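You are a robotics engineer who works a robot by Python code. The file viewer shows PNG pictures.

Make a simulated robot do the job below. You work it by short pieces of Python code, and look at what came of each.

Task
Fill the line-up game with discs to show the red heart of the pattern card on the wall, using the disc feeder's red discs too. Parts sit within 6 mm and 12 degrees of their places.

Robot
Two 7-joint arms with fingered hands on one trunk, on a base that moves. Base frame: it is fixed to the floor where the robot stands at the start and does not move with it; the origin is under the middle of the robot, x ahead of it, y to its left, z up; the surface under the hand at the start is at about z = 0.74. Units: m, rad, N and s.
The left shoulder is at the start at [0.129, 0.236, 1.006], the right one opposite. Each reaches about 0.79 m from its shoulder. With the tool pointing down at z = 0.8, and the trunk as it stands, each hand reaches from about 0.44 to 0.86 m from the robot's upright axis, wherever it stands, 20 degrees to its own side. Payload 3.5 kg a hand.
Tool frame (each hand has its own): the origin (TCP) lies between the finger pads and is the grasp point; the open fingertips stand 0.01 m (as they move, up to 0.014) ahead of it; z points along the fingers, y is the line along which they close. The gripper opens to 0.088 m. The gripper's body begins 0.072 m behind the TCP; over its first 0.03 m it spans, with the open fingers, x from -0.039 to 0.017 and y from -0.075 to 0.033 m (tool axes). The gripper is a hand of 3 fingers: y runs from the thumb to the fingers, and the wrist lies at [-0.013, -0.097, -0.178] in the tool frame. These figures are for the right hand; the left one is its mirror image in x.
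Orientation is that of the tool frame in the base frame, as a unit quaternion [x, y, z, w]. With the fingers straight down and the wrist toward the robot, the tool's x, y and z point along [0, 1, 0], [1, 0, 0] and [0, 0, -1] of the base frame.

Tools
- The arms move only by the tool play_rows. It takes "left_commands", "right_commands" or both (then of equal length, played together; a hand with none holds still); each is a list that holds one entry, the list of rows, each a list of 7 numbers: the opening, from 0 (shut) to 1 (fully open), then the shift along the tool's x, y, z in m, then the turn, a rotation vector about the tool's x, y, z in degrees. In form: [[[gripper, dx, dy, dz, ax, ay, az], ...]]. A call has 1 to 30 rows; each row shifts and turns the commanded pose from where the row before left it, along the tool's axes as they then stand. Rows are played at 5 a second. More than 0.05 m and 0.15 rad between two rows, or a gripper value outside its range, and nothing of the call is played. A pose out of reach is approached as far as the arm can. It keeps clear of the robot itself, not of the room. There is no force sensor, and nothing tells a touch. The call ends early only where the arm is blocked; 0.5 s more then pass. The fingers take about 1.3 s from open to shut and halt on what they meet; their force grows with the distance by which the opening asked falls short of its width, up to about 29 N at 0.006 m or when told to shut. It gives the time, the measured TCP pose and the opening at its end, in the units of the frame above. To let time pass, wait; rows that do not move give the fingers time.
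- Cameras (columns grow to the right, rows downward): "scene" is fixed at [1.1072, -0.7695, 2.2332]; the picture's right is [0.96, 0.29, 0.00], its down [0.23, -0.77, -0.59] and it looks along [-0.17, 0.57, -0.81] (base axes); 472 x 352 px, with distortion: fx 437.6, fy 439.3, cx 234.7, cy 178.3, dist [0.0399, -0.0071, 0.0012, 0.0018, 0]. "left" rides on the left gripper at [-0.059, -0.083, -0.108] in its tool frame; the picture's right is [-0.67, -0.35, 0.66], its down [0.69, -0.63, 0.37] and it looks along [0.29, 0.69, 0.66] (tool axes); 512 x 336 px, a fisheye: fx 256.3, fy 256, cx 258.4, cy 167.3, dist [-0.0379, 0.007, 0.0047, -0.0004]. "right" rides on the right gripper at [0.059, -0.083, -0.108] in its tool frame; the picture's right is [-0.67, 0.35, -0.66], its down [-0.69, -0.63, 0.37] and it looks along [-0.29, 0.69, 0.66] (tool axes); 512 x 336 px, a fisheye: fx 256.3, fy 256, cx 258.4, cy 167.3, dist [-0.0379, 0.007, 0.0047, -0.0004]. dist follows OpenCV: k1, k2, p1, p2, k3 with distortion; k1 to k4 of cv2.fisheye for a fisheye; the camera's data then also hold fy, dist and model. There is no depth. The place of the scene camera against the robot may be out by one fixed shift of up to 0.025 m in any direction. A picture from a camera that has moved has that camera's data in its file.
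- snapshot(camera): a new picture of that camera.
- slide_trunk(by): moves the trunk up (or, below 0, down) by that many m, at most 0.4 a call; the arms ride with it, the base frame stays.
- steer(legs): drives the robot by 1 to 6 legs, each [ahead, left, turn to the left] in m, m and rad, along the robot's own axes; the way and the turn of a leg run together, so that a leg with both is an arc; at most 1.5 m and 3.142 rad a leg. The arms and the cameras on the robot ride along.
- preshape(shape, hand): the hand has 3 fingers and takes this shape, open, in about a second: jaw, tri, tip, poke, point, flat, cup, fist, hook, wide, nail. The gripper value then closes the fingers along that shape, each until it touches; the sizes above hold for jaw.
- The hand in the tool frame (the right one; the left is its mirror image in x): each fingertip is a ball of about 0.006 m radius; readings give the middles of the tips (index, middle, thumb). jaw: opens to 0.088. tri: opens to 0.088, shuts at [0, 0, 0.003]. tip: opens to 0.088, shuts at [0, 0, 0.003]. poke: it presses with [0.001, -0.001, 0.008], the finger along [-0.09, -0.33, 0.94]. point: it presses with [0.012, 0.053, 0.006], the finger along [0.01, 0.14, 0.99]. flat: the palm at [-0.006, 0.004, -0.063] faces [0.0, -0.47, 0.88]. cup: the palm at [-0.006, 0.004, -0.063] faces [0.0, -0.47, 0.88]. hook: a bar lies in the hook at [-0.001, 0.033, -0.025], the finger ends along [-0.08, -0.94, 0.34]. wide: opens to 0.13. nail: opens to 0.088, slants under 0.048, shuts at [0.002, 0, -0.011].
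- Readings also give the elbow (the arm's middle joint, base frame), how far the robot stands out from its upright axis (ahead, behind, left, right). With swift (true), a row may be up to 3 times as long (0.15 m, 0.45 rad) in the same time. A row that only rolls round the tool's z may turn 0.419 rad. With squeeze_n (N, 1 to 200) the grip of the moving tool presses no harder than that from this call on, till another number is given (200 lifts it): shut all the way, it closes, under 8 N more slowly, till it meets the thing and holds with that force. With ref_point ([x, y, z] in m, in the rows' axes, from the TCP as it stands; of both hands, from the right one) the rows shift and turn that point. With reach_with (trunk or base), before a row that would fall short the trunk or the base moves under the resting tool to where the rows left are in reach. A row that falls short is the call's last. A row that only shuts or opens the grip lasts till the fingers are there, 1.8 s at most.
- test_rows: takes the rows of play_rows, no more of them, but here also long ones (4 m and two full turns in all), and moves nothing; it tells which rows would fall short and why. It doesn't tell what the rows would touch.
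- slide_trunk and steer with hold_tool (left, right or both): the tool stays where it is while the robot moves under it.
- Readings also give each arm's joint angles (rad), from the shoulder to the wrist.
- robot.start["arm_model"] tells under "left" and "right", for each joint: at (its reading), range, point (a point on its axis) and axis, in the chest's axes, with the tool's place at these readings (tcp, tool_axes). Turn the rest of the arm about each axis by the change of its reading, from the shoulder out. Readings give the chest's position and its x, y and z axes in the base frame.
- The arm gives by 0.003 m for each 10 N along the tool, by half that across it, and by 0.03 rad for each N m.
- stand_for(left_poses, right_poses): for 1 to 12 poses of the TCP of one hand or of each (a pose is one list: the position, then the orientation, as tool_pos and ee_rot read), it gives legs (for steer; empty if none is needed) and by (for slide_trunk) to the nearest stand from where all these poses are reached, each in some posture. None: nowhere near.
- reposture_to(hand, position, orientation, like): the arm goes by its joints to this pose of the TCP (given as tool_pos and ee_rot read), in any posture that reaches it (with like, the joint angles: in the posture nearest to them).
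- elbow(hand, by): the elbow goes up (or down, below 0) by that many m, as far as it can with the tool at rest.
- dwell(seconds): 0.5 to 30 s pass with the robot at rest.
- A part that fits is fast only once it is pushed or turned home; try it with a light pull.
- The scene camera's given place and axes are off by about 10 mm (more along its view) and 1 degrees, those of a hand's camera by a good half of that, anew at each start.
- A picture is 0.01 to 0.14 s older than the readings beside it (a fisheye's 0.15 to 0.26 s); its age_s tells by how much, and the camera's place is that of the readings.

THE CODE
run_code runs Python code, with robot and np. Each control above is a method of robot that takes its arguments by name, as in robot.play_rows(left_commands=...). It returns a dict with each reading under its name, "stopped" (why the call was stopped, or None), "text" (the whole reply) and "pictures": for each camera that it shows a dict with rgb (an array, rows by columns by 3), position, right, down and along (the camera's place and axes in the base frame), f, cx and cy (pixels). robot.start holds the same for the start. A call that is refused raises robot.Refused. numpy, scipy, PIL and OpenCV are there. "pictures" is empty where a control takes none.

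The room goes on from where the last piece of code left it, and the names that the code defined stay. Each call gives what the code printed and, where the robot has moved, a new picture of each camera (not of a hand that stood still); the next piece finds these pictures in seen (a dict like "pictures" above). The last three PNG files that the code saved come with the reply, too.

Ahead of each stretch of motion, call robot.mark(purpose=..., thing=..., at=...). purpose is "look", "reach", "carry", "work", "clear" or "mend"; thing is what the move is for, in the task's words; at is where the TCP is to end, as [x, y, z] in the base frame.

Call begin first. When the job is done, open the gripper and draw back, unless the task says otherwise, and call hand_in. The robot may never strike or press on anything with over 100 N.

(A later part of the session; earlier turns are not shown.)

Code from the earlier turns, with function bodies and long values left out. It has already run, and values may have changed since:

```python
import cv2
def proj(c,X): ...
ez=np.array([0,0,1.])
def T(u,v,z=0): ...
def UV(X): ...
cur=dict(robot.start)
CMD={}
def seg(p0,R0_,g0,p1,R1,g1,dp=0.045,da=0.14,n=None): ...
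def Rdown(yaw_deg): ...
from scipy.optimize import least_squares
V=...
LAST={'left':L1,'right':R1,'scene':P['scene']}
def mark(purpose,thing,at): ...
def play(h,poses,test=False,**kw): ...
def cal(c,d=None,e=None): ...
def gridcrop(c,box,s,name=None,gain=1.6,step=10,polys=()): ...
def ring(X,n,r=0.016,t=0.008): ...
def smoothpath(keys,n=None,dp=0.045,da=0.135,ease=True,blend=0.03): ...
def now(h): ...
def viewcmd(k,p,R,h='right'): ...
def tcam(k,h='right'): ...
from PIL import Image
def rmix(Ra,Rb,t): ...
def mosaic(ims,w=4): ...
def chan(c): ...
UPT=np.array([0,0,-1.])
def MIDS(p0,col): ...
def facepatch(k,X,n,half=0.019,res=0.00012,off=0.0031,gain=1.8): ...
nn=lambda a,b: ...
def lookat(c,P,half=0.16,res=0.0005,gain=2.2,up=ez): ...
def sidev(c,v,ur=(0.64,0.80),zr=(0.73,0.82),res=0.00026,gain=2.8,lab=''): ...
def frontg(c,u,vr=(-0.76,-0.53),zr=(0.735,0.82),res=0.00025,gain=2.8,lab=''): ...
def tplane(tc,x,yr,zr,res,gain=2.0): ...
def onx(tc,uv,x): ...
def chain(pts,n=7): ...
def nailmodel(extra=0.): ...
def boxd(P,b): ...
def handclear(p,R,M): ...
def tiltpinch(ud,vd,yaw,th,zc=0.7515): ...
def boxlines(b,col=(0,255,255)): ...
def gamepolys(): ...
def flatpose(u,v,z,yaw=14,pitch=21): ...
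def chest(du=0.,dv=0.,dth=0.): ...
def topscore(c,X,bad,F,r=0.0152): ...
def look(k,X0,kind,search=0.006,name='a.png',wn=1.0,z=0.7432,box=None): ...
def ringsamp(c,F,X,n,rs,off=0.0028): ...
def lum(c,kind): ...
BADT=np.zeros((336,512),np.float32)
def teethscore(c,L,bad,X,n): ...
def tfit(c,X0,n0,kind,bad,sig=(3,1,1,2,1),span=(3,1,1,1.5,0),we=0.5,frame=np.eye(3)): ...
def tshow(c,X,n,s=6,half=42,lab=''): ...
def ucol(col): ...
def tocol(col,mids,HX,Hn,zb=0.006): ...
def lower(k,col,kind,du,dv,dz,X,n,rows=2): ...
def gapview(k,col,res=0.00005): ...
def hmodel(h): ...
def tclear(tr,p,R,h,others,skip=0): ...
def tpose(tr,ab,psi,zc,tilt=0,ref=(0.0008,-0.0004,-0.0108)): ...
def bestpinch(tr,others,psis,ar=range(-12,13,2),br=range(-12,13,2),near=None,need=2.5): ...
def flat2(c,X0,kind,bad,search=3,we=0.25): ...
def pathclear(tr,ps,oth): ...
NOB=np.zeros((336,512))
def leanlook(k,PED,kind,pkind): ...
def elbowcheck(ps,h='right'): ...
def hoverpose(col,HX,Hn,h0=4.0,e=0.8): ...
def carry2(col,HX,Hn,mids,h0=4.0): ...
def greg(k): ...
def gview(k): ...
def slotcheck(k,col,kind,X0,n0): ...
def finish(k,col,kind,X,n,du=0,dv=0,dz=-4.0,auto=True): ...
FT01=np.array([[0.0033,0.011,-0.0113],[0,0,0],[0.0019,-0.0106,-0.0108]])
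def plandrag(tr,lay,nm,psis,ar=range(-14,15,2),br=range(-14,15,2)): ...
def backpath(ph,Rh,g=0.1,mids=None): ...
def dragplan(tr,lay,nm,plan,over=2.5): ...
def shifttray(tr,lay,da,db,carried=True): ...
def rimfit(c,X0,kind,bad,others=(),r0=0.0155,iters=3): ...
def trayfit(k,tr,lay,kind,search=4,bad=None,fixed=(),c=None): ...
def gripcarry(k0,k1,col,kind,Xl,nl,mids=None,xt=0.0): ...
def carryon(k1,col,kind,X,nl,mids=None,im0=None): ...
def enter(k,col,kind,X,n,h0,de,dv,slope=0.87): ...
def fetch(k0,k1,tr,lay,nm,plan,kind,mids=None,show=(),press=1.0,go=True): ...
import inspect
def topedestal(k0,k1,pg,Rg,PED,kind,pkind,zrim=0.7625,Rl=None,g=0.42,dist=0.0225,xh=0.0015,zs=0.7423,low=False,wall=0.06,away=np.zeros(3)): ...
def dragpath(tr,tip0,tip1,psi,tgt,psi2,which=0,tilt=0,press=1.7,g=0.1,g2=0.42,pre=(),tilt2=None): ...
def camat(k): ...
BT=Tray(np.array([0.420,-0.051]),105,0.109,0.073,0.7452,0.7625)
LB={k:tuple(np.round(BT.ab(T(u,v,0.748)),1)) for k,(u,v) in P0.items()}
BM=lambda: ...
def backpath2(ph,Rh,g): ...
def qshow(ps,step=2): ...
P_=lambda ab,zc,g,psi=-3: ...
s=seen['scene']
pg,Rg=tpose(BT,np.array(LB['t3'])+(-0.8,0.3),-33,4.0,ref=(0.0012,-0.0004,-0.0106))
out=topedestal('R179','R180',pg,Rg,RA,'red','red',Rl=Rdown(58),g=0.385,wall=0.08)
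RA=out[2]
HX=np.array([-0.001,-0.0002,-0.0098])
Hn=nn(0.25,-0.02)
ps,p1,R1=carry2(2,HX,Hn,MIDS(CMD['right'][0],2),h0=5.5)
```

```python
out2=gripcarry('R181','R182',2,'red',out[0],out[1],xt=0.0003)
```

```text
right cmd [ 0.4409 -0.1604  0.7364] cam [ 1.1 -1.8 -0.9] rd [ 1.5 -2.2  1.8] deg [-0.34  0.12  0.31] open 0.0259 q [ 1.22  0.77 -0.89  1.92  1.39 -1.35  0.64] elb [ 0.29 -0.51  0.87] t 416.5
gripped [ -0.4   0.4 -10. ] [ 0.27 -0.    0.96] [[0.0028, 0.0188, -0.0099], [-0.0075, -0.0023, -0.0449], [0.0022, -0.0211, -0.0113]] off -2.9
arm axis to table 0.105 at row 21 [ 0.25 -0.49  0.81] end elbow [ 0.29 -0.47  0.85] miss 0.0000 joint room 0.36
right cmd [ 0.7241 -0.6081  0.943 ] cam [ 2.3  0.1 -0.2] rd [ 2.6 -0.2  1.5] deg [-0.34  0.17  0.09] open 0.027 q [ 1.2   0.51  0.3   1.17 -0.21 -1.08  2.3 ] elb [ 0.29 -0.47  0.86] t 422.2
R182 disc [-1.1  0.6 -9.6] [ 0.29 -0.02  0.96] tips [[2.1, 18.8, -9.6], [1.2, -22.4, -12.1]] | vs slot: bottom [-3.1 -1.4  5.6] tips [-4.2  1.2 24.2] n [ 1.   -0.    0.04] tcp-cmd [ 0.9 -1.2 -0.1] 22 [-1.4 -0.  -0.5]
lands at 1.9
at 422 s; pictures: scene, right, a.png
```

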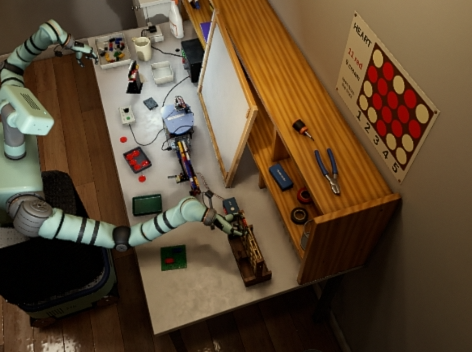

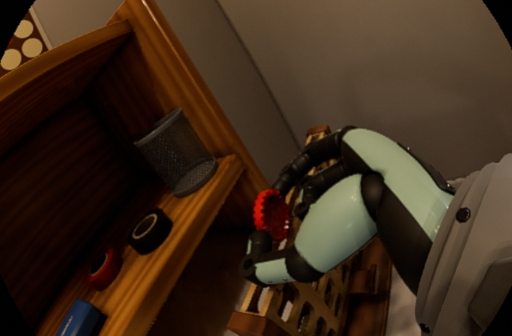

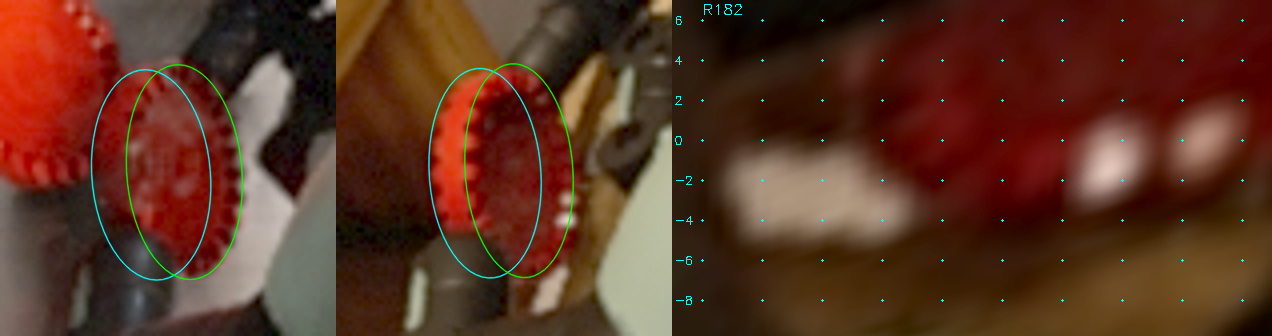

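```python
X,n,bot,tip=out2
res=enter('R183',2,'red',X,n,5.4,0.7,0.0)
```

```text
right cmd [ 0.7302 -0.6081  0.935 ] cam [ 2.8 -1.4  0.2] rd [3.3 0.6 1.8] deg [-0.34  0.16  0.14] open 0.0269 q [ 1.21  0.51  0.28  1.13 -0.24 -1.04  2.32] elb [ 0.29 -0.47  0.86] t 423.4
R183 disc [-1.8  1.5 -9.7] [ 0.27 -0.01  0.96] tips [[2.1, 18.8, -9.6], [1.2, -22.4, -12.1]] | vs slot: bottom [ 2.8 -2.7 -2.8] tips [ 2.4  0.7 16.5] n [ 1.   -0.01  0.01] tcp-cmd [ 1.4 -1.7  0.2] 23 [-1.5 -0.2 -0.6]
tips, disc, arm gave [ 0.  -0.7  0.4] free True
right cmd [ 0.73   -0.6081  0.931 ] cam [ 3.1 -0.4  1.6] rd [2.2 1.6 2.2] deg [-0.41  0.2   0.15] open 0.0269 q [ 1.2   0.52  0.26  1.13 -0.23 -1.05  2.35] elb [ 0.3  -0.47  0.85] t 424.2
R183f disc [-1.6  1.7 -9.5] [ 0.29 -0.01  0.96] tips [[2.1, 18.8, -9.6], [1.2, -22.4, -12.1]] | vs slot: bottom [ 2.8 -2.5 -6. ] tips [ 2.   1.2 13.1] n [ 1.   -0.02  0.03] tcp-cmd [ 1.2 -1.2  0.8] 22 [-1.3 -0.7 -0.9]
tips, disc, arm gave [0.  0.2 0.9] free True
{1: ['c', 'c'], 2: ['c', 'r'], 3: ['r', 'r', 'r', 'c'], 4: ['c'], 5: ['c', 'c']}
at 426 s; pictures: scene, right, b.png, a.png
```

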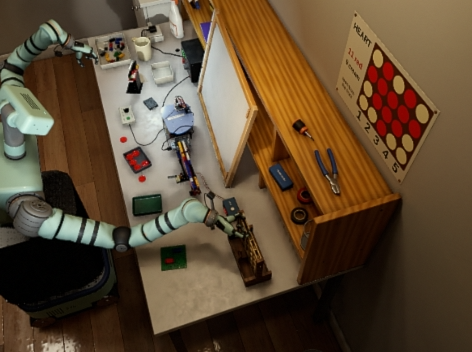

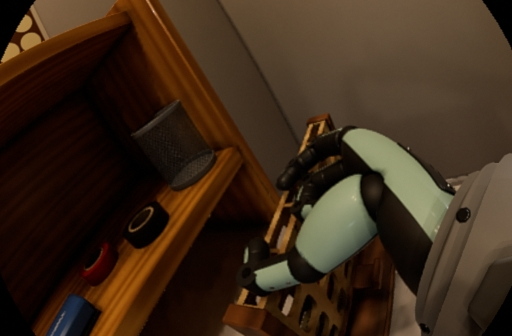

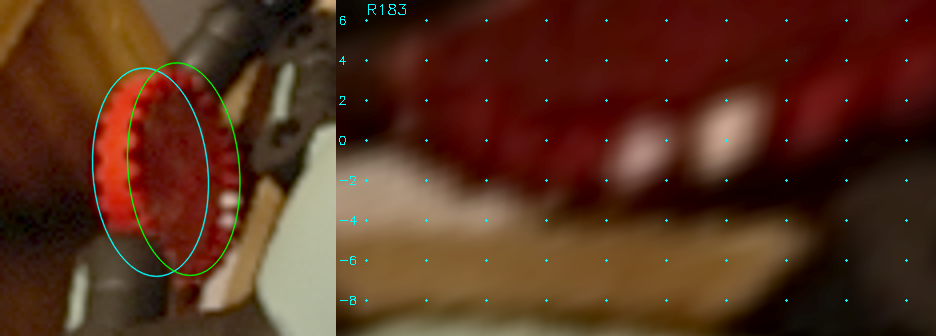

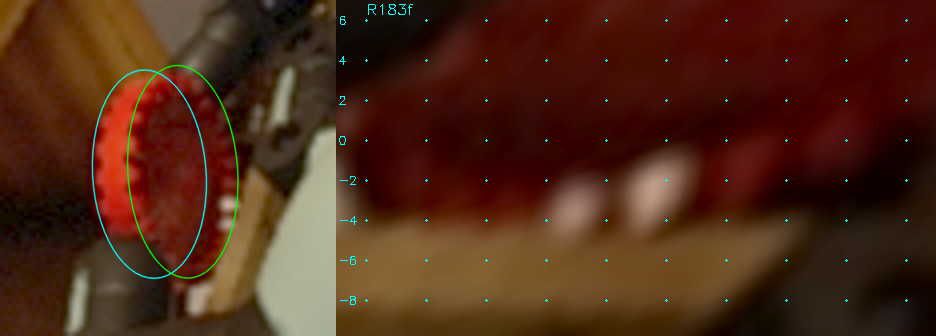

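```python
c=viewcmd('R180',T(0.4417,-0.1617,0.7364),Rdown(58))
out,im=trayfit('R180',BT,LB,'redT',search=0,c=c);Image.fromarray(im).save('a.png')
c=viewcmd('R179',pg+0.003*ez,Rg);L3=dict(LB);L3['t3']=(0,-10)
out_,im=trayfit('R179',BT,L3,'redT',search=0,c=c);Image.fromarray(im).save('b.png')
oth=[v for k,v in LB.items() if k!='t4']
for r_ in bestpinch(BT,oth,range(-30,16,5),range(-6,7,1),range(-8,13,2),near=LB['t4'],need=2.5)[:8]: print(r_)
```

```text
{'t1': (-37.3, -20.2), 't2': (-36.3, 18.8), 't4': (-3.0, 22.5), 't5': (35.4, -10.5), 't6': (32.9, 16.9)}
{'t1': (-37.1, -19.4), 't2': (-35.3, 14.3), 't4': (-0.9, 20.4), 't5': (37.1, -11.1), 't6': (34.3, 19.7), 't3': (0.1, -10.7)}
(np.float64(-3.7394505453903375), -3.1, -1, 0, 5)
(np.float64(-3.939028168393225), -3.3, 0, 0, 5)
(np.float64(-3.985061535225142), -3.4, -3, 2, 5)
(np.float64(-4.0412776309836485), -3.4, -2, 0, 5)
(np.float64(-4.09011609027377), -3.5, -4, 2, 5)
(np.float64(-4.1815126825788065), -3.6, -2, 2, 5)
(np.float64(-4.296638081251943), -3.7, -5, 2, 5)
(np.float64(-4.341277630983648), -3.7, -2, 0, 0)
at 426 s; pictures: a.png, b.png
```

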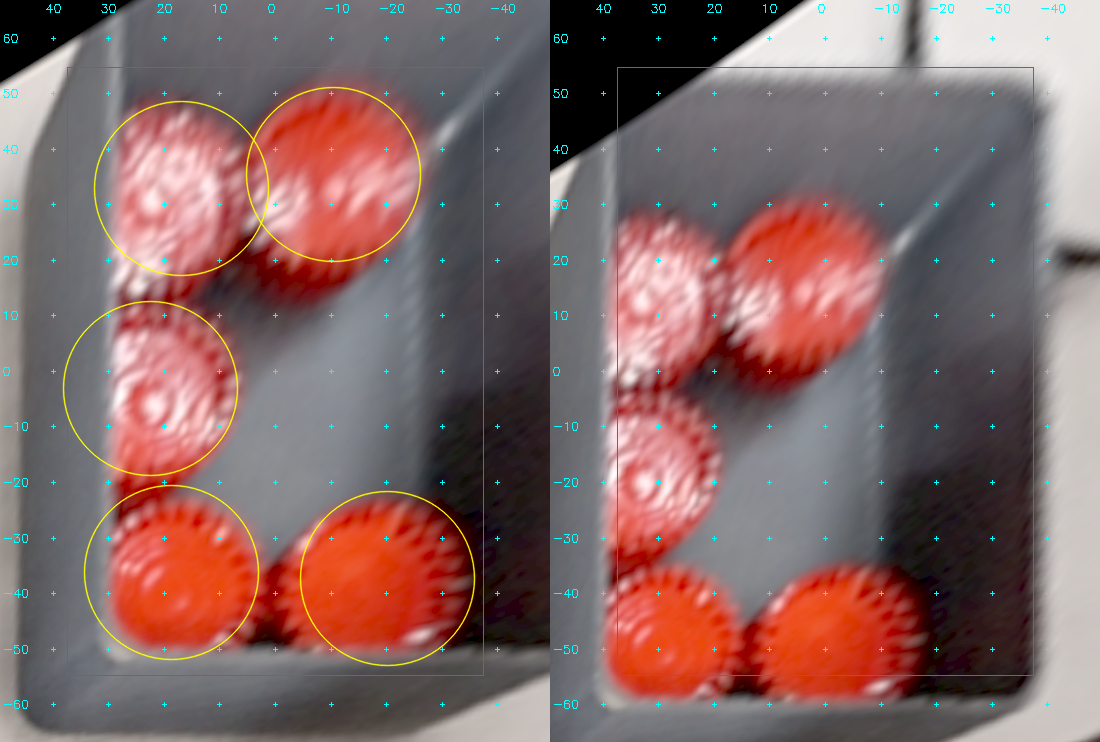

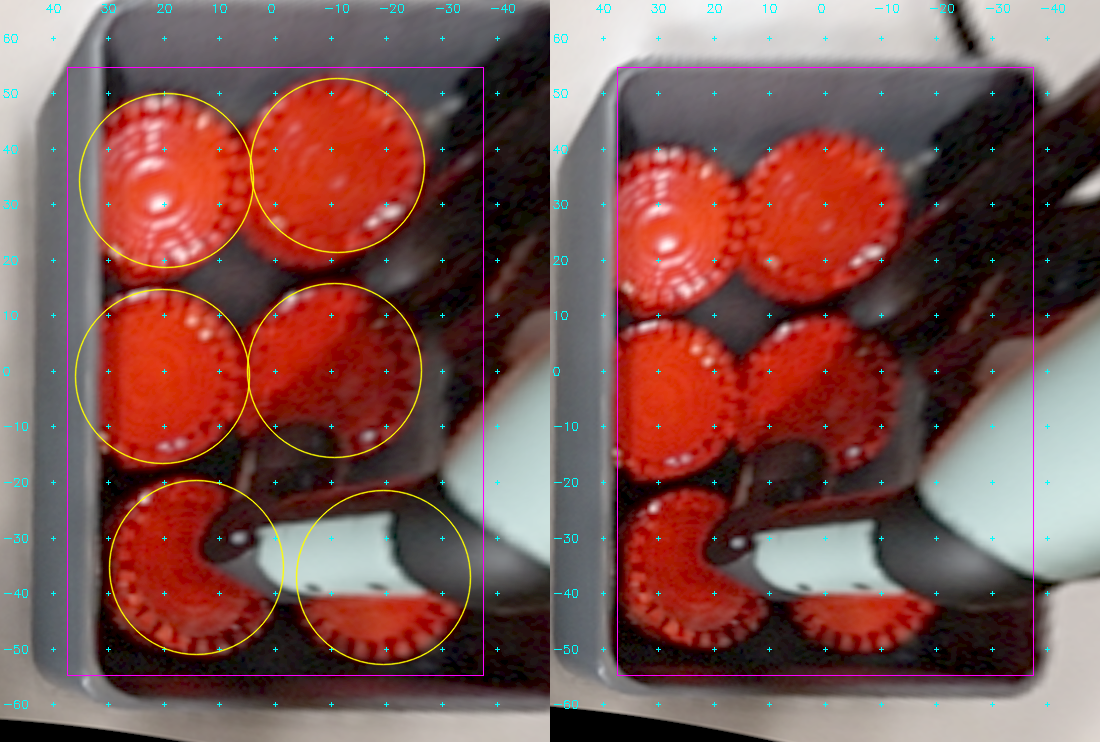

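```python
LB.update(t1=(-36.5,-19.6),t2=(-35.3,18),t4=(-0.5,21.3),t5=(38.3,-11),t6=(35.3,19.8))
def carry2(col,HX,Hn,mids,h0=4.0):
    p1,R1=hoverpose(col,HX,Hn,h0);p0,R0,_=now('right');dg=T(-0.9,0,1.)
    y=UV(R0.apply([0,1,0]));Rs=Rdown(40) if np.degrees(np.arctan2(y[1],y[0]))>45 else R0
    keys=[(p0,R0,0)]+[(m,rmix(Rs,R1,t) if t>0 else R0,0) for m,t in mids]+[(p1+0.028*dg,R1,0),(p1+0.009*dg,R1,0)]
    return smoothpath(keys,blend=0.04,da=0.14)+[(p1+0.003*dg,R1,0),(p1,R1,0),(p1,R1,0)],p1,R1
ph,Rh=tpose(BT,(2,20.5),0,30,5,FT01[0]);ps=backpath2(ph,Rh,0.1);ps+=[ps[-1]];print(len(ps))
if elbowcheck(ps)>0.072 and len(ps)<=30:
    mark('reach','red disc in the black tray',ph);play('right',ps,squeeze_n=9);V['R184']=LAST['right'];print(cur['right_fingertips'])
    out,im=trayfit('R184',BT,LB,'redT',search=0);Image.fromarray(im).save('a.png')
```

```text
29
arm axis to table 0.110 at row 1 [ 0.27 -0.5   0.83] end elbow [ 0.32 -0.39  0.87] miss 0.0000 joint room 0.37
right cmd [ 0.4052 -0.0619  0.7649] cam [-1.5 -1.  -0.2] rd [-1.1 -0.1  1.8] deg [-0.19  0.19  0.17] open 0.0093 q [ 1.4   0.39 -0.83  1.56  1.9  -1.72 -0.04] elb [ 0.32 -0.39  0.88] t 431.6
[[0.0029, 0.0105, -0.0112], [-0.0079, -0.0031, -0.0386], [0.0018, -0.0115, -0.0119]]
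few edge points
{'t1': (-38.4, -16.2), 't2': (-38.5, 18.9), 't4': (0.5, 23.1), 't5': (38.3, -11.0), 't6': (30.6, 22.5)}
at 432 s; pictures: scene, right, a.png
```

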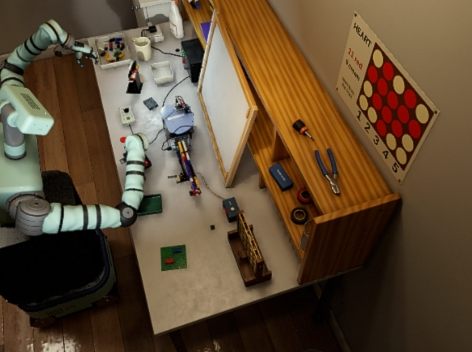

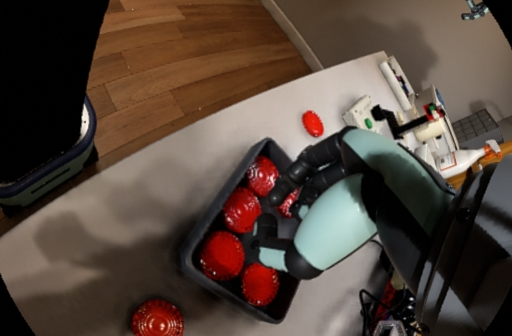

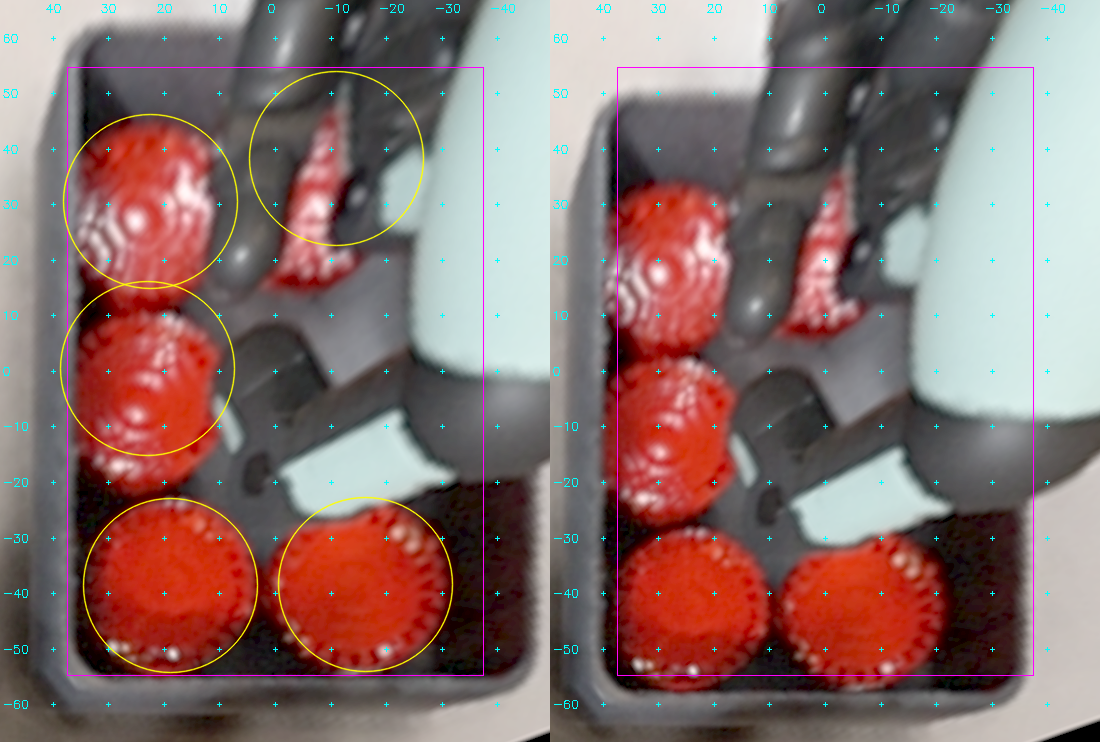

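```python
shifttray(BT,LB,-4.5,2.3);LB.update(t1=(-34.2,-18.5),t2=(-34.2,16.8),t4=(-0.5,21.2),t6=(34.8,20.2))
ps=dragpath(BT,(1.5,20.5),(2,-2),0,(0,0.5),2,0,5,press=1.6,g2=0.385)
oth=[v for k,v in LB.items() if k!='t4']
print(pathclear(BT,ps,[]),[min(tclear(BT,p,R,6+47*g,oth)[1:]) for p,R,g in ps])
mark('work','draw a red disc to the middle of the tray',ps[-7][0]);play('right',ps);V['R185']=LAST['right'];LB['t4']=(0,0.5)
out,im=trayfit('R185',BT,LB,'redT',search=0);Image.fromarray(im).save('a.png')
```

```text
[11.9, 10.6, 10.3, 11.2, 11.3, 11.5, 11.6, 11.6, 13.6, 10.7, 7.6, 7.6, 7.6] [6.7, 1.7, 0.1, 0.1, 0.2, 1.6, 1.9, 1.9, 5.8, 5.6, 3.5, 3.5, 3.5]
right cmd [ 0.4184 -0.0523  0.7499] cam [ 0.8 -2.5 -0.3] rd [ 0.2 -1.6  1.7] deg [-0.23 -0.12 -0.04] open 0.0336 q [ 1.34  0.34 -0.77  1.45  1.89 -1.68 -0.21] elb [ 0.31 -0.38  0.86] t 434.4
few edge points
{'t1': (-31.3, -25.8), 't2': (-30.6, 10.4), 't4': (3.5, -1.5), 't5': (38.3, -11.0), 't6': (41.3, 14.9)}
at 434 s; pictures: scene, right, a.png
```

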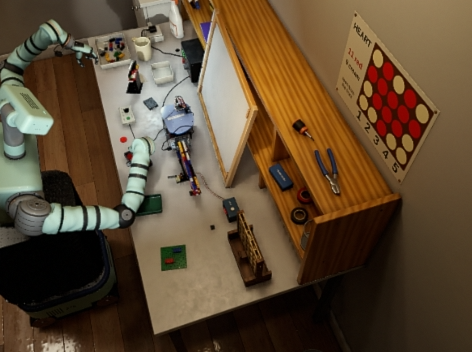

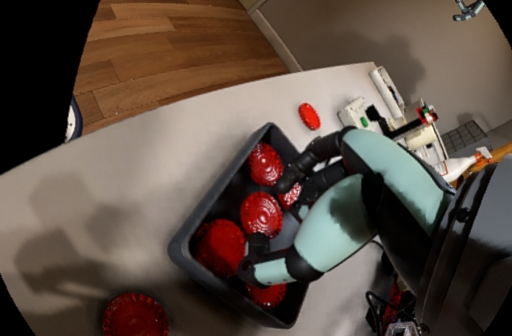

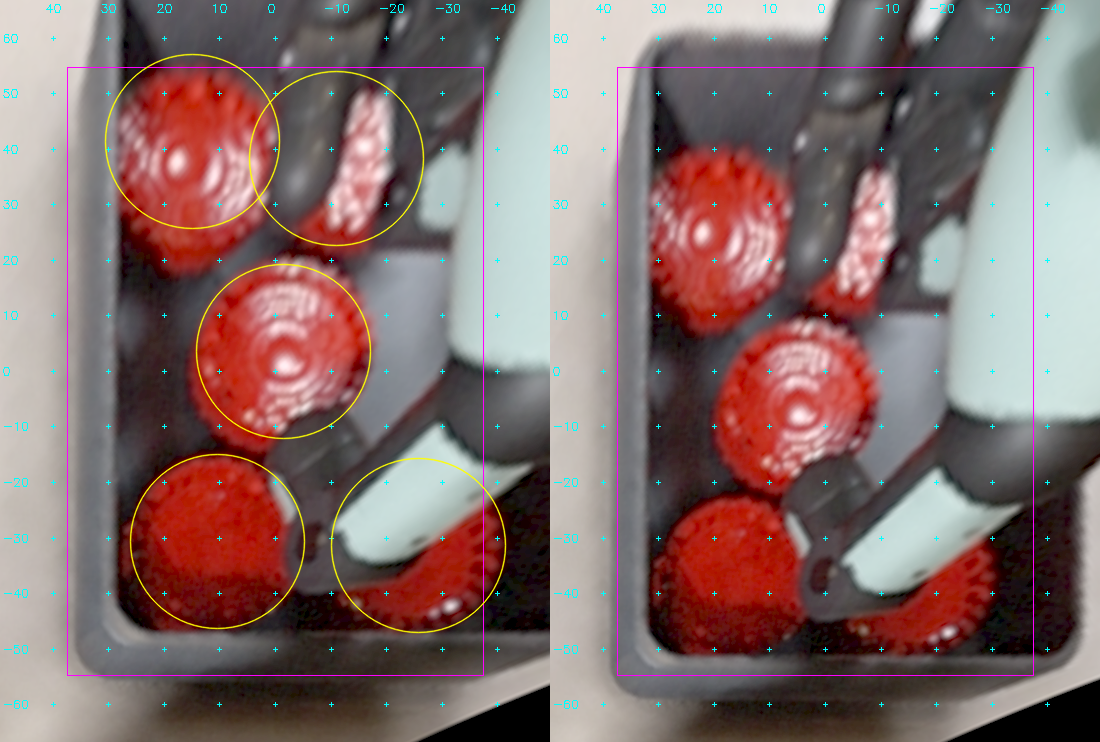

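```python
LB.update(out);shifttray(BT,LB,3.7,-6.5,carried=False);LB.update(t5=(38.3,-11),t6=(35.8,20.6))
oth=[v for k,v in LB.items() if k!='t4'];print({k:np.round(v,1).tolist() for k,v in LB.items()})
for psi in(-5,0,4,8,12):
    print(psi,[tclear(BT,*tpose(BT,np.array(LB['t4'])+(0,-0.7),psi,5.8),h,oth) for h in(23,19.8)])
print('moved',[tclear(BT,*tpose(BT,(0,0.5),2,5.8),h,oth) for h in(23,19.8)])
```

```text
{'t1': [-35.0, -19.3], 't2': [-34.3, 16.9], 't4': [-0.2, 5.0], 't5': [38.3, -11.0], 't6': [35.8, 20.6]}
-5 [[6.2, 5.2, -5.7, -3.0, -1.4], [9.4, 5.6, -4.7, -1.2, -0.4]]
0 [[6.0, 2.7, -4.7, -1.6, -3.1], [9.2, 3.4, -3.9, 0.0, -1.7]]
4 [[6.0, 0.9, -4.2, -0.1, -4.0], [9.2, 1.8, -3.3, 1.3, -2.7]]
8 [[6.3, -0.7, -3.0, 1.6, -5.0], [9.4, 0.4, -2.3, 2.8, -3.4]]
12 [[6.7, -1.9, -1.6, 3.3, -5.2], [9.8, -0.8, -1.0, 4.3, -3.7]]
moved [[6.2, -1.2, -2.4, -3.3, -1.1], [9.3, -0.3, -1.6, -1.8, -0.1]]
at 434 s; pictures: none, as the robot has not moved
```

```python
ref=(0.0015,-0.0003,-0.011);z=12.0
P_=lambda ab,zc,g,psi=-18:tpose(BT,ab,psi,zc,-2.4,ref)+(g,)
a0=np.array([16.8,-3.0]);a1=np.array([17.3,-11.5]);g=0.29
ps=smoothpath([now('right'),P_(a0,z+4,g)],dp=0.012,da=0.12,blend=0.004,ease=False)+[P_(a0,z,g),P_(a0,z-1.8,g),P_(a0+(a1-a0)*0.4,z-1.8,g),P_(a1,z-1.8,g),P_(a1,z-1.8,g),P_(a1,z+3,g)]
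ph,Rh=tpose(BT,(0.3,-2),0,z+3.5)
ps+=seg(ps[-1][0],ps[-1][1],g,ph,Rh,0.385,dp=0.012,da=0.12)+[(ph,Rh,0.385)]*2
print(pathclear(BT,ps,[]),[tclear(BT,p,R,6+47*g_,[LB['t1'],LB['t2'],LB['t6']])[1:] for p,R,g_ in ps[3:8]])
mark('work','shift two red discs in the tray to make room for the fingers',ps[-8][0]);play('right',ps);V['R186']=LAST['right'];print(cur['right_fingertips'])
LB.update(t4=(0.3,-2),t5=(38.5,-18))
out,im=trayfit('R186',BT,LB,'redT',search=0);Image.fromarray(im).save('a.png')
```

```text
[11.4, 8.2, 5.2, 2.5, 1.7, 1.5, 1.2, 1.2, 4.2, 6.5, 9.4, 7.9, 7.9, 7.9] [[13.8, 6.1, 9.8], [12.8, 4.4, 9.2], [10.6, 5.1, 12.5], [7.9, 6.5, 17.5], [7.9, 6.5, 17.5]]
right cmd [ 0.4261 -0.0462  0.7499] cam [ 1.1 -2.8 -0.3] rd [ 1.  -1.2  0.4] deg [-0.12  0.21 -0.07] open 0.0332 q [ 1.36  0.33 -0.78  1.42  1.87 -1.64 -0.21] elb [ 0.31 -0.38  0.86] t 437.3
[[0.0011, 0.0237, -0.0106], [-0.0079, -0.0031, -0.0386], [0.0012, -0.0238, -0.011]]
few edge points
{'t1': (-35.3, -23.5), 't2': (-34.3, 12.6), 't4': (-0.3, -3.3), 't5': (38.5, -18.0), 't6': (36.9, 17.4)}
at 437 s; pictures: scene, right, a.png
```

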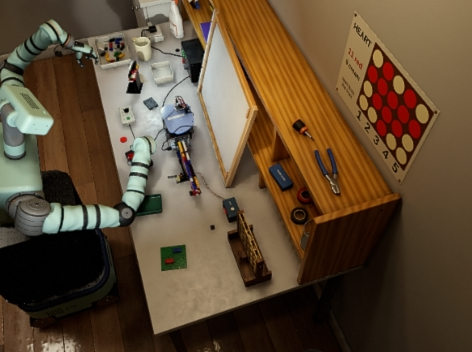

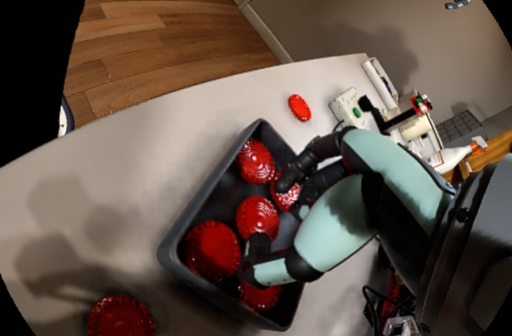

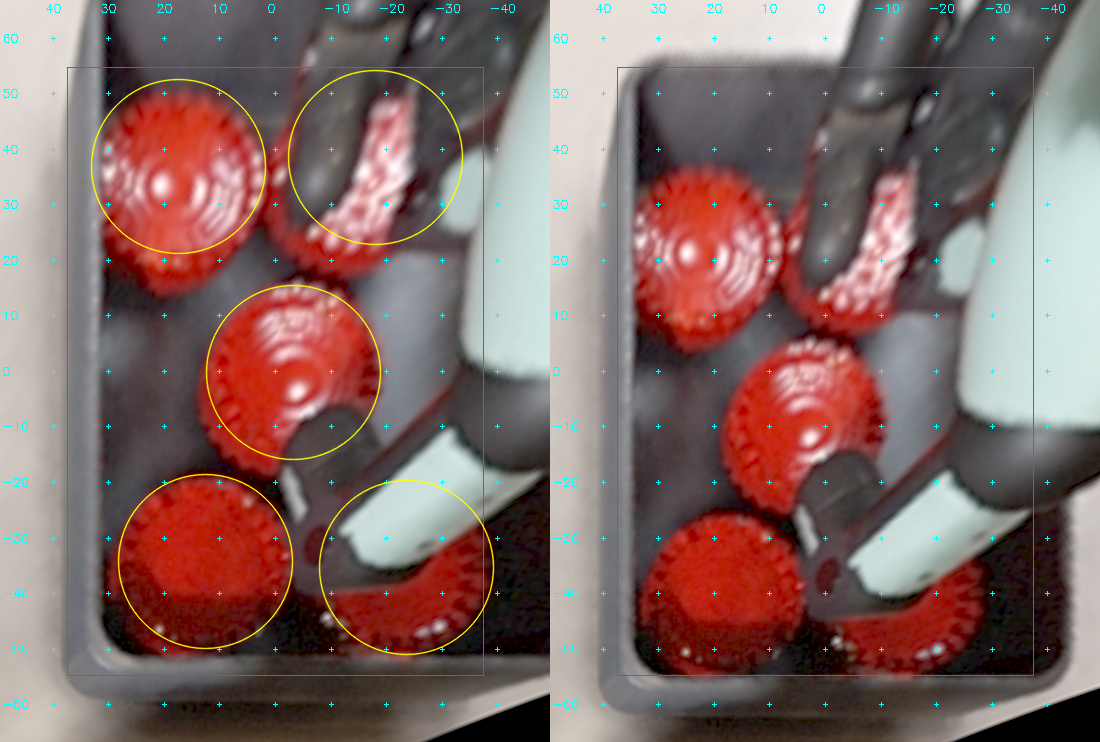

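```python
LB.update(out);shifttray(BT,LB,0,-4.2,carried=False);LB['t5']=(38,-12)
oth=[v for k,v in LB.items() if k!='t4']
for psi in(2,5,8): print(psi,[tclear(BT,*tpose(BT,LB['t4'],psi,5.8),h,oth) for h in(23,19.8)])
c=viewcmd('R186',*CMD['right']);print(UV(RA),UV(rimfit(c,RA,'redT',NOB)))
pg,Rg=tpose(BT,np.array(LB['t4'])+(0,0),4,4.0,ref=(0.0012,-0.0004,-0.0106))
out=topedestal('R187','R188',pg,Rg,RA,'red','red',Rl=Rdown(75),g=0.38,wall=0.08)
```

```text
2 [[5.9, -0.9, -2.8, -2.6, -0.4], [9.0, -0.0, -1.9, -0.9, 0.9]]
5 [[5.9, -2.0, -1.8, -1.6, -1.3], [9.1, -1.0, -1.1, -0.1, -0.0]]
8 [[6.2, -2.9, -0.6, -0.5, -2.1], [9.3, -1.7, -0.1, 0.9, -0.7]]
[ 0.41993284 -0.14842352  0.7432    ] [ 0.41799904 -0.14787643  0.7432    ]
right cmd [ 0.4278 -0.0462  0.7386] cam [-0.1 -1.8 -0.9] rd [ 0.4 -0.2  1.3] deg [-0.07  0.32 -0.19] open 0.0269 q [ 1.36  0.3  -0.78  1.36  1.9  -1.66 -0.3 ] elb [ 0.32 -0.37  0.86] t 439.5
[[0.0004, 0.0186, -0.0112], [-0.007, -0.0025, -0.0448], [0.0017, -0.0197, -0.0117]]
right cmd [ 0.4427 -0.1541  0.7364] cam [-0.5 -2.9 -0. ] rd [ 0.2 -0.9  0.5] deg [-0.33  0.2   0.1 ] open 0.0401 q [ 1.13  0.63 -0.69  1.79  1.61 -1.52  0.22] elb [ 0.28 -0.49  0.84] t 443.1
[[-0.0004, 0.0262, -0.0104], [-0.0074, -0.0033, -0.0384], [0.0009, -0.0264, -0.0121]]
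az 181.9 L 27.1
stand [23.7 -0.5 -6.8] lean [ -4.5   0.4 -10.3] [ 0.23 -0.01  0.97] teeth [ -4.2  -1.7 -10.2] [ 0.24 -0.03  0.97] 0.13
at 443 s; pictures: scene, right, a.png
```

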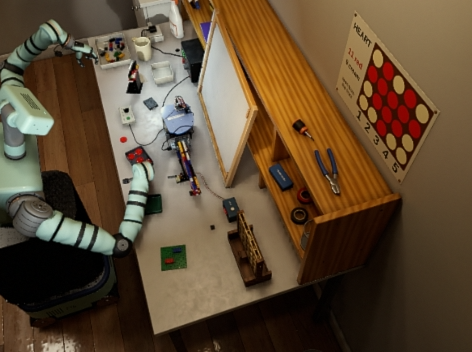

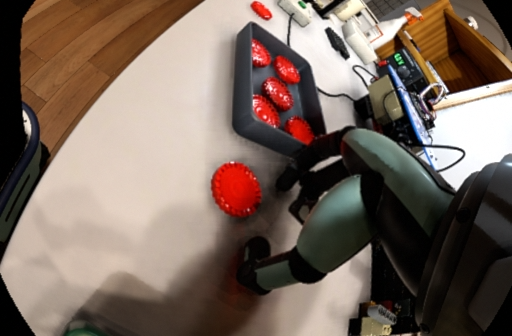

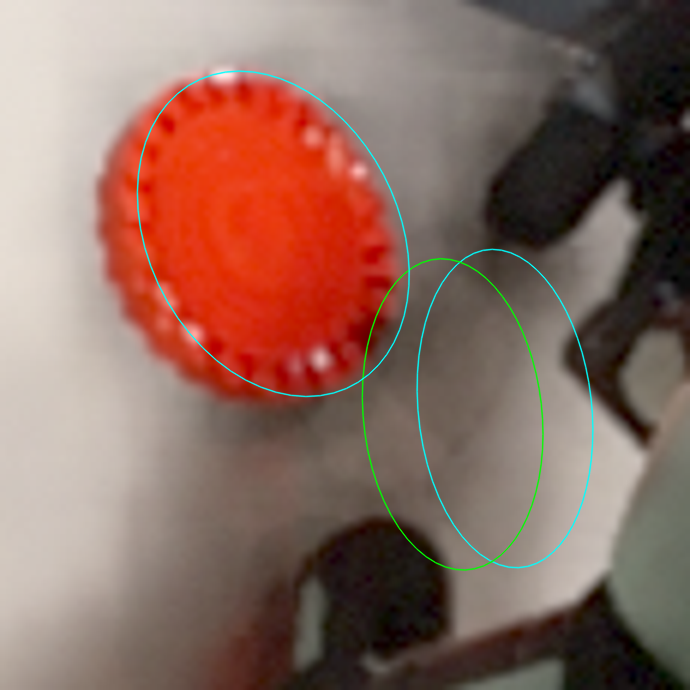

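```python
ims=[]
for k in('R179','R187','R171','R164'):
    tc=tcam(k);ims.append(gridcrop(tc,(205,160,315,275),5,None,1.9,step=0,polys=list(ring(np.array([0.0012,-0.0004,-0.0075]),UPT,r=0.0157,t=0.0062))))
Image.fromarray(mosaic(ims,2)).save('a.png')
c=viewcmd('R188',*CMD['right']);out,im=trayfit('R188',BT,LB,'redT',search=0,c=c);Image.fromarray(im).save('b.png')
```

```text
{'t1': (-33.2, -24.7), 't2': (-34.8, 15.5), 't4': (-8.0, 0.6), 't5': (35.6, -16.7), 't6': (32.9, 22.3)}
at 443 s; pictures: a.png, b.png
```

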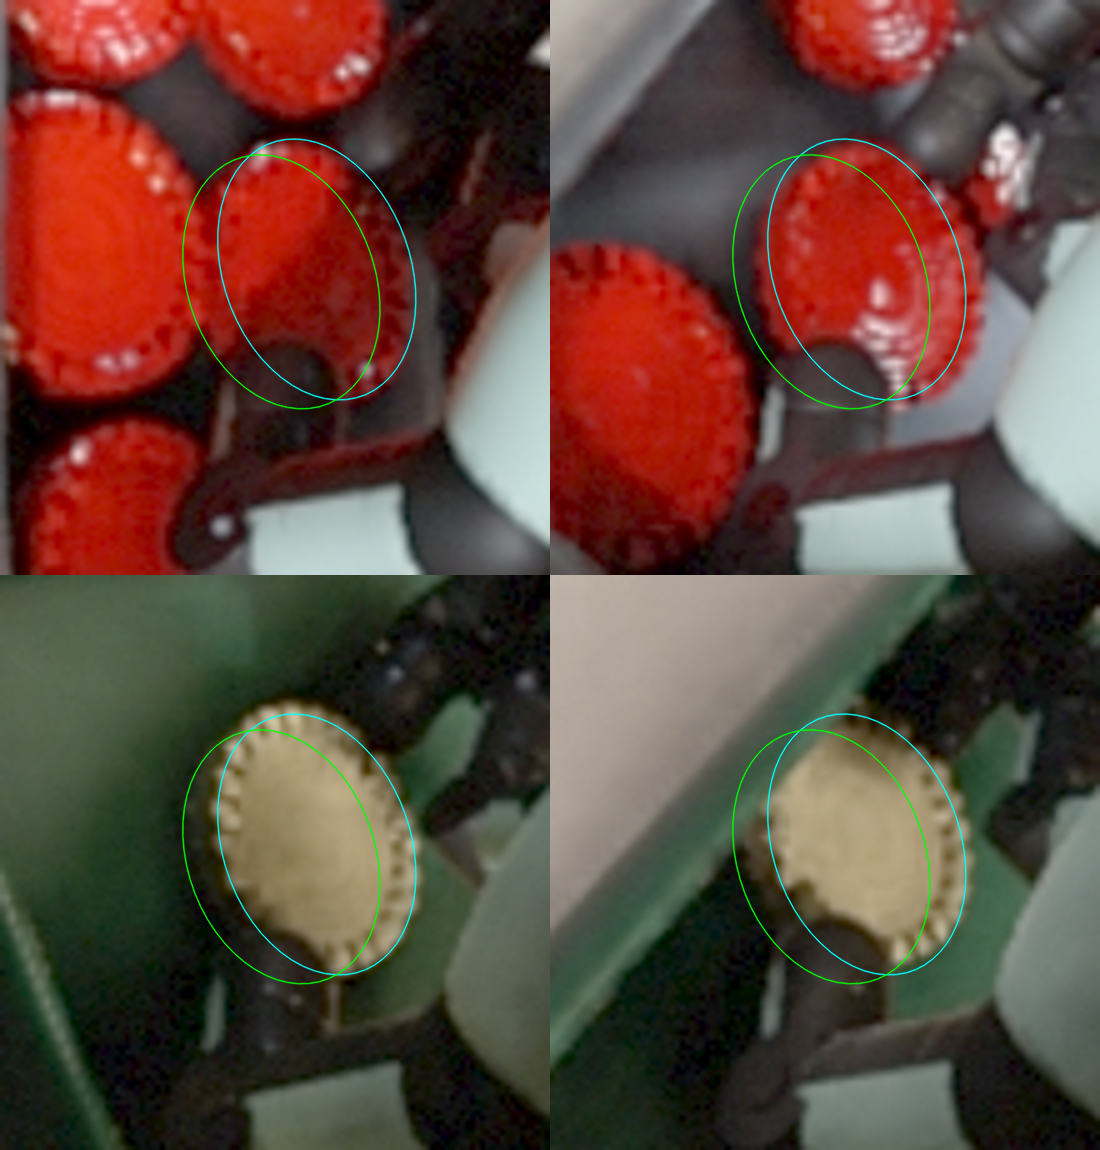

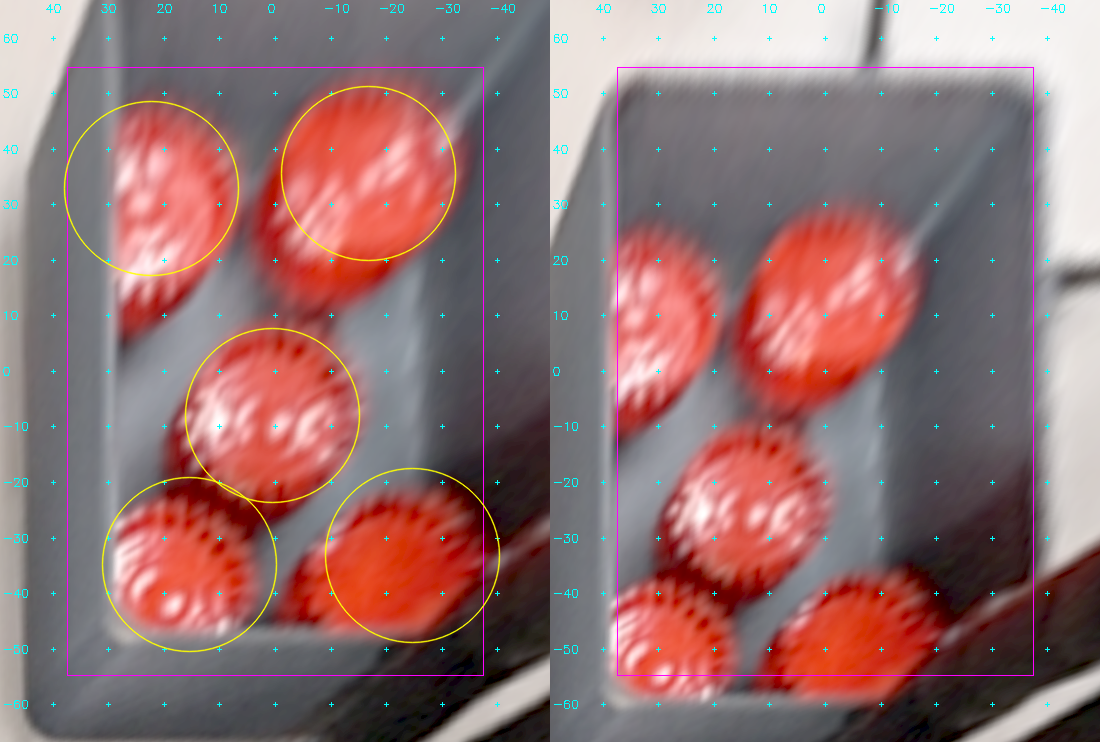

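```python
def pinchoff(k,kind,others=()):
    p0=T(0.43,0,0.7386);R0=Rdown(0);c=viewcmd(k,p0,R0);X0=p0+R0.apply([0.0005,-0.0004,-0.0078])
    X=rimfit(c,X0,'redT' if kind=='red' else 'creamT',BADT,[p0+R0.apply(o) for o in others]);return R0.inv().apply(X-p0)
for k,kind in(('R179','red'),('R187','red'),('R171','cream'),('R164','cream'),('R161','cream'),('R153','cream')): print(k,np.round(pinchoff(k,kind)*1000,1))
```

```text
R179 [ 1.5 -0.9 -7.8]
R187 [-1.   1.5 -7.8]
R171 [ 2.4 -0.8 -7.8]
R164 [ 0.   2.5 -7.8]
R161 [ 1.2  1.7 -7.8]
R153 [ 2.1  0.  -7.8]
at 443 s; pictures: none, as the robot has not moved
```

```python
src=inspect.getsource(topedestal)
src=src.replace("wall=0.06,away=np.zeros(3)):","wall=0.06,away=np.zeros(3),held=False):").replace("    r=play('right',pre+[(pg,Rg,g),(pg,Rg,0),(pg,Rg,0)],squeeze_n=9);V[k0]=LAST['right'];print(cur['right_fingertips'])\n",
"""    if not held:
        r=play('right',pre+[(pg,Rg,g),(pg,Rg,0),(pg,Rg,0)],squeeze_n=9);V[k0]=LAST['right'];o=pinchoff(k0,kind)*1000;print(cur['right_fingertips'],'disc at',np.round(o,1))
        if abs(o[0]-1.3)>1.8:
            Image.fromarray(gridcrop(tcam(k0),(205,160,315,275),5,None,1.9,step=0,polys=list(ring(np.array([0.0012,-0.0004,-0.0075]),UPT,r=0.0157,t=0.0062)))).save('a.png');print('OFF CENTRE');return None
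""")
def define(src):
    import linecache;nm='<def%d>'%len(linecache.cache);linecache.cache[nm]=(len(src),None,src.splitlines(True),nm);exec(compile(src,nm,'exec'),globals())
define(src)
RA=out[2] if False else RA
p,R=CMD['right'];tc=tcam('R188');RA=p+R.apply([0.0237,-0.0005,p[2]-0.7432]);print(UV(RA))
LB.update(t1=(-33,-20),t2=(-34.3,17),t4=(-3.5,0),t5=(38.5,-17),t6=(36,21.3))
ph,Rh=tpose(BT,(-1.5,0),3,15.5)
keys=[now('right'),(p+0.034*ez,R,0.44),(ph*[1,1,0]+0.773*ez,Rh,0.38),(ph,Rh,0.38)]
ps=smoothpath(keys,dp=0.035,blend=0.012);ps+=[ps[-1]];print(np.round([UV(p) for p,_,_ in ps],3))
mark('mend','red disc that slipped back into the tray',ph);play('right',ps,squeeze_n=9);V['R189']=LAST['right']
out,im=trayfit('R189',BT,LB,'redT',search=0);Image.fromarray(im).save('a.png')
```

```text
[ 0.41971377 -0.14846835  0.7432    ]
[[ 0.443 -0.154  0.753]
 [ 0.441 -0.14   0.771]
 [ 0.438 -0.116  0.771]
 [ 0.435 -0.093  0.772]
 [ 0.432 -0.07   0.772]
 [ 0.429 -0.048  0.766]
 [ 0.429 -0.047  0.75 ]
 [ 0.429 -0.047  0.75 ]]
right cmd [ 0.4286 -0.0473  0.7499] cam [ 0.3 -1.9 -0.5] rd [1.  0.4 1. ] deg [-0.28  0.3   0.16] open 0.0351 q [ 1.39  0.32 -0.78  1.37  1.92 -1.67 -0.27] elb [ 0.32 -0.37  0.87] t 445.2
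few edge points
{'t1': (-36.0, -22.0), 't2': (-36.9, 19.4), 't4': (-5.0, 0.6), 't5': (38.5, -17.0), 't6': (33.4, 21.8)}
at 445 s; pictures: scene, right, a.png
```

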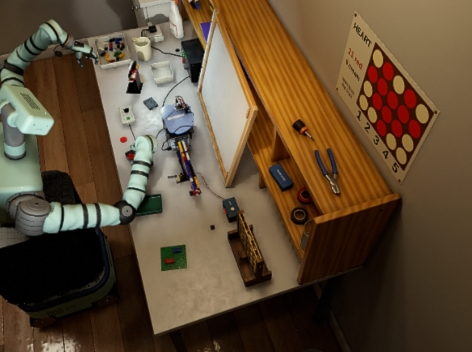

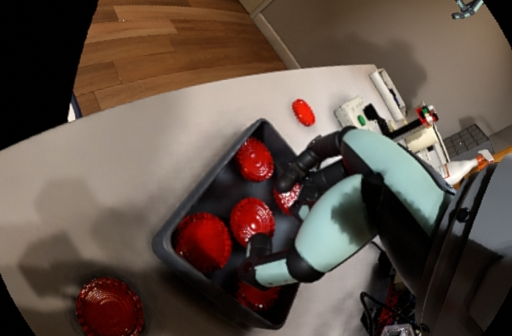

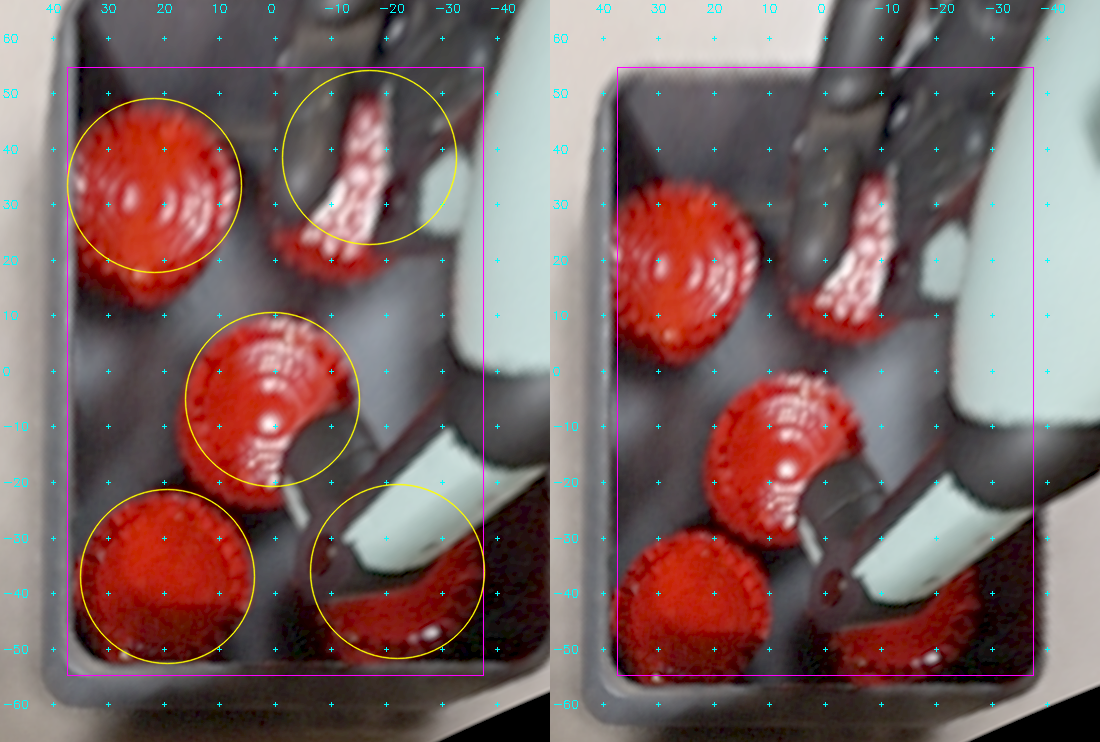

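```python
LB.update(out);LB['t4']=(-5.3,0.7);shifttray(BT,LB,-2.3,0.7,carried=False);LB['t5']=(38,-17)
oth=[v for k,v in LB.items() if k!='t4']
for psi in(0,3,6): print(psi,[tclear(BT,*tpose(BT,np.array(LB['t4'])+(0.8,0),psi,5.8),h,oth) for h in(23.5,19.8)])
pg,Rg=tpose(BT,np.array(LB['t4'])+(0.8,-0.3),3,3.6,ref=(0.0012,-0.0004,-0.0106))
out=topedestal('R190','R191',pg,Rg,RA,'red','red',Rl=Rdown(75),g=0.39,wall=0.075)
```

```text
0 [[3.5, 1.3, -2.0, 0.3, 0.7], [7.1, 1.9, -1.2, 2.0, 1.9]]
3 [[3.5, -0.0, -0.8, 1.5, -0.4], [7.2, 0.7, -0.2, 3.0, 1.0]]
6 [[3.6, -1.3, 0.5, 2.7, -1.3], [7.3, -0.3, 0.9, 4.1, 0.3]]
right cmd [ 0.4294 -0.0502  0.7382] cam [-0.4 -2.4 -0.3] rd [-0.7 -0.8  1.6] deg [-0.21  0.39  0.07] open 0.0276 q [ 1.35  0.31 -0.76  1.37  1.9  -1.68 -0.29] elb [ 0.31 -0.38  0.86] t 447.3
[[0.0008, 0.0191, -0.0102], [-0.0072, -0.0031, -0.045], [0.0011, -0.0195, -0.0121]] disc at [-1.2  1.6 -7.8]
OFF CENTRE
at 447 s; pictures: scene, right, a.png
```

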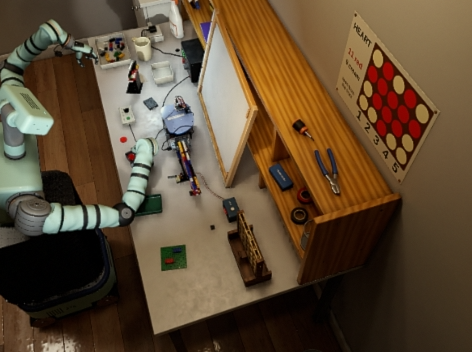

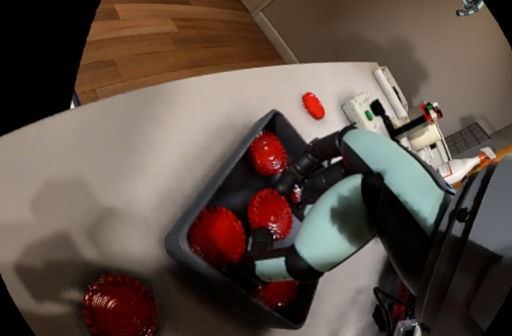

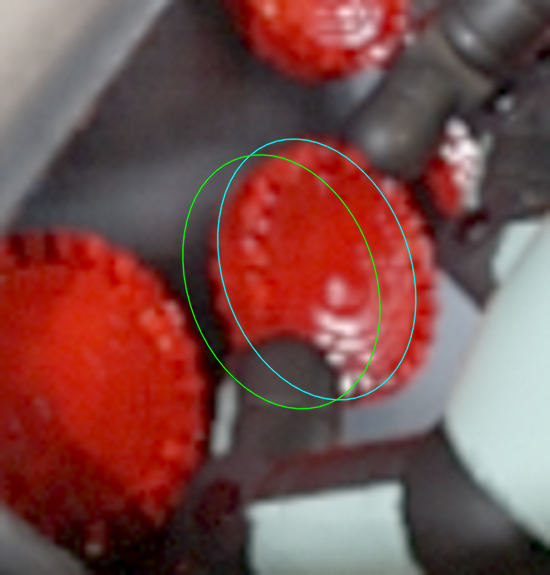

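```python
p,R=CMD['right'];pg=p+R.apply([-0.0024,0,0]);Rg=R
mark('mend','centre the pinch on the red disc',pg)
play('right',[(p,R,0.385),(pg*0.5+p*0.5+0.002*ez,R,0.385),(pg+0.002*ez,R,0.385),(pg,R,0.385),(pg,R,0),(pg,R,0)],squeeze_n=9);V['R191']=LAST['right']
print(cur['right_fingertips'],pinchoff('R191','red')*1000)
Image.fromarray(gridcrop(tcam('R191'),(205,160,315,275),5,None,1.9,step=0,polys=list(ring(np.array([0.0012,-0.0004,-0.0075]),UPT,r=0.0157,t=0.0062)))).save('a.png')
```

```text
right cmd [ 0.4317 -0.0494  0.7382] cam [-0.3 -3.   0.2] rd [ 0.3 -1.4  0.8] deg [-0.24  0.35  0.09] open 0.0278 q [ 1.36  0.3  -0.76  1.35  1.9  -1.68 -0.3 ] elb [ 0.32 -0.37  0.86] t 449.7
[[0.0008, 0.0191, -0.0102], [-0.0072, -0.0031, -0.045], [0.0011, -0.0195, -0.0121]] [-1.08413154  2.52039144 -7.8       ]
at 450 s; pictures: scene, a.png
```

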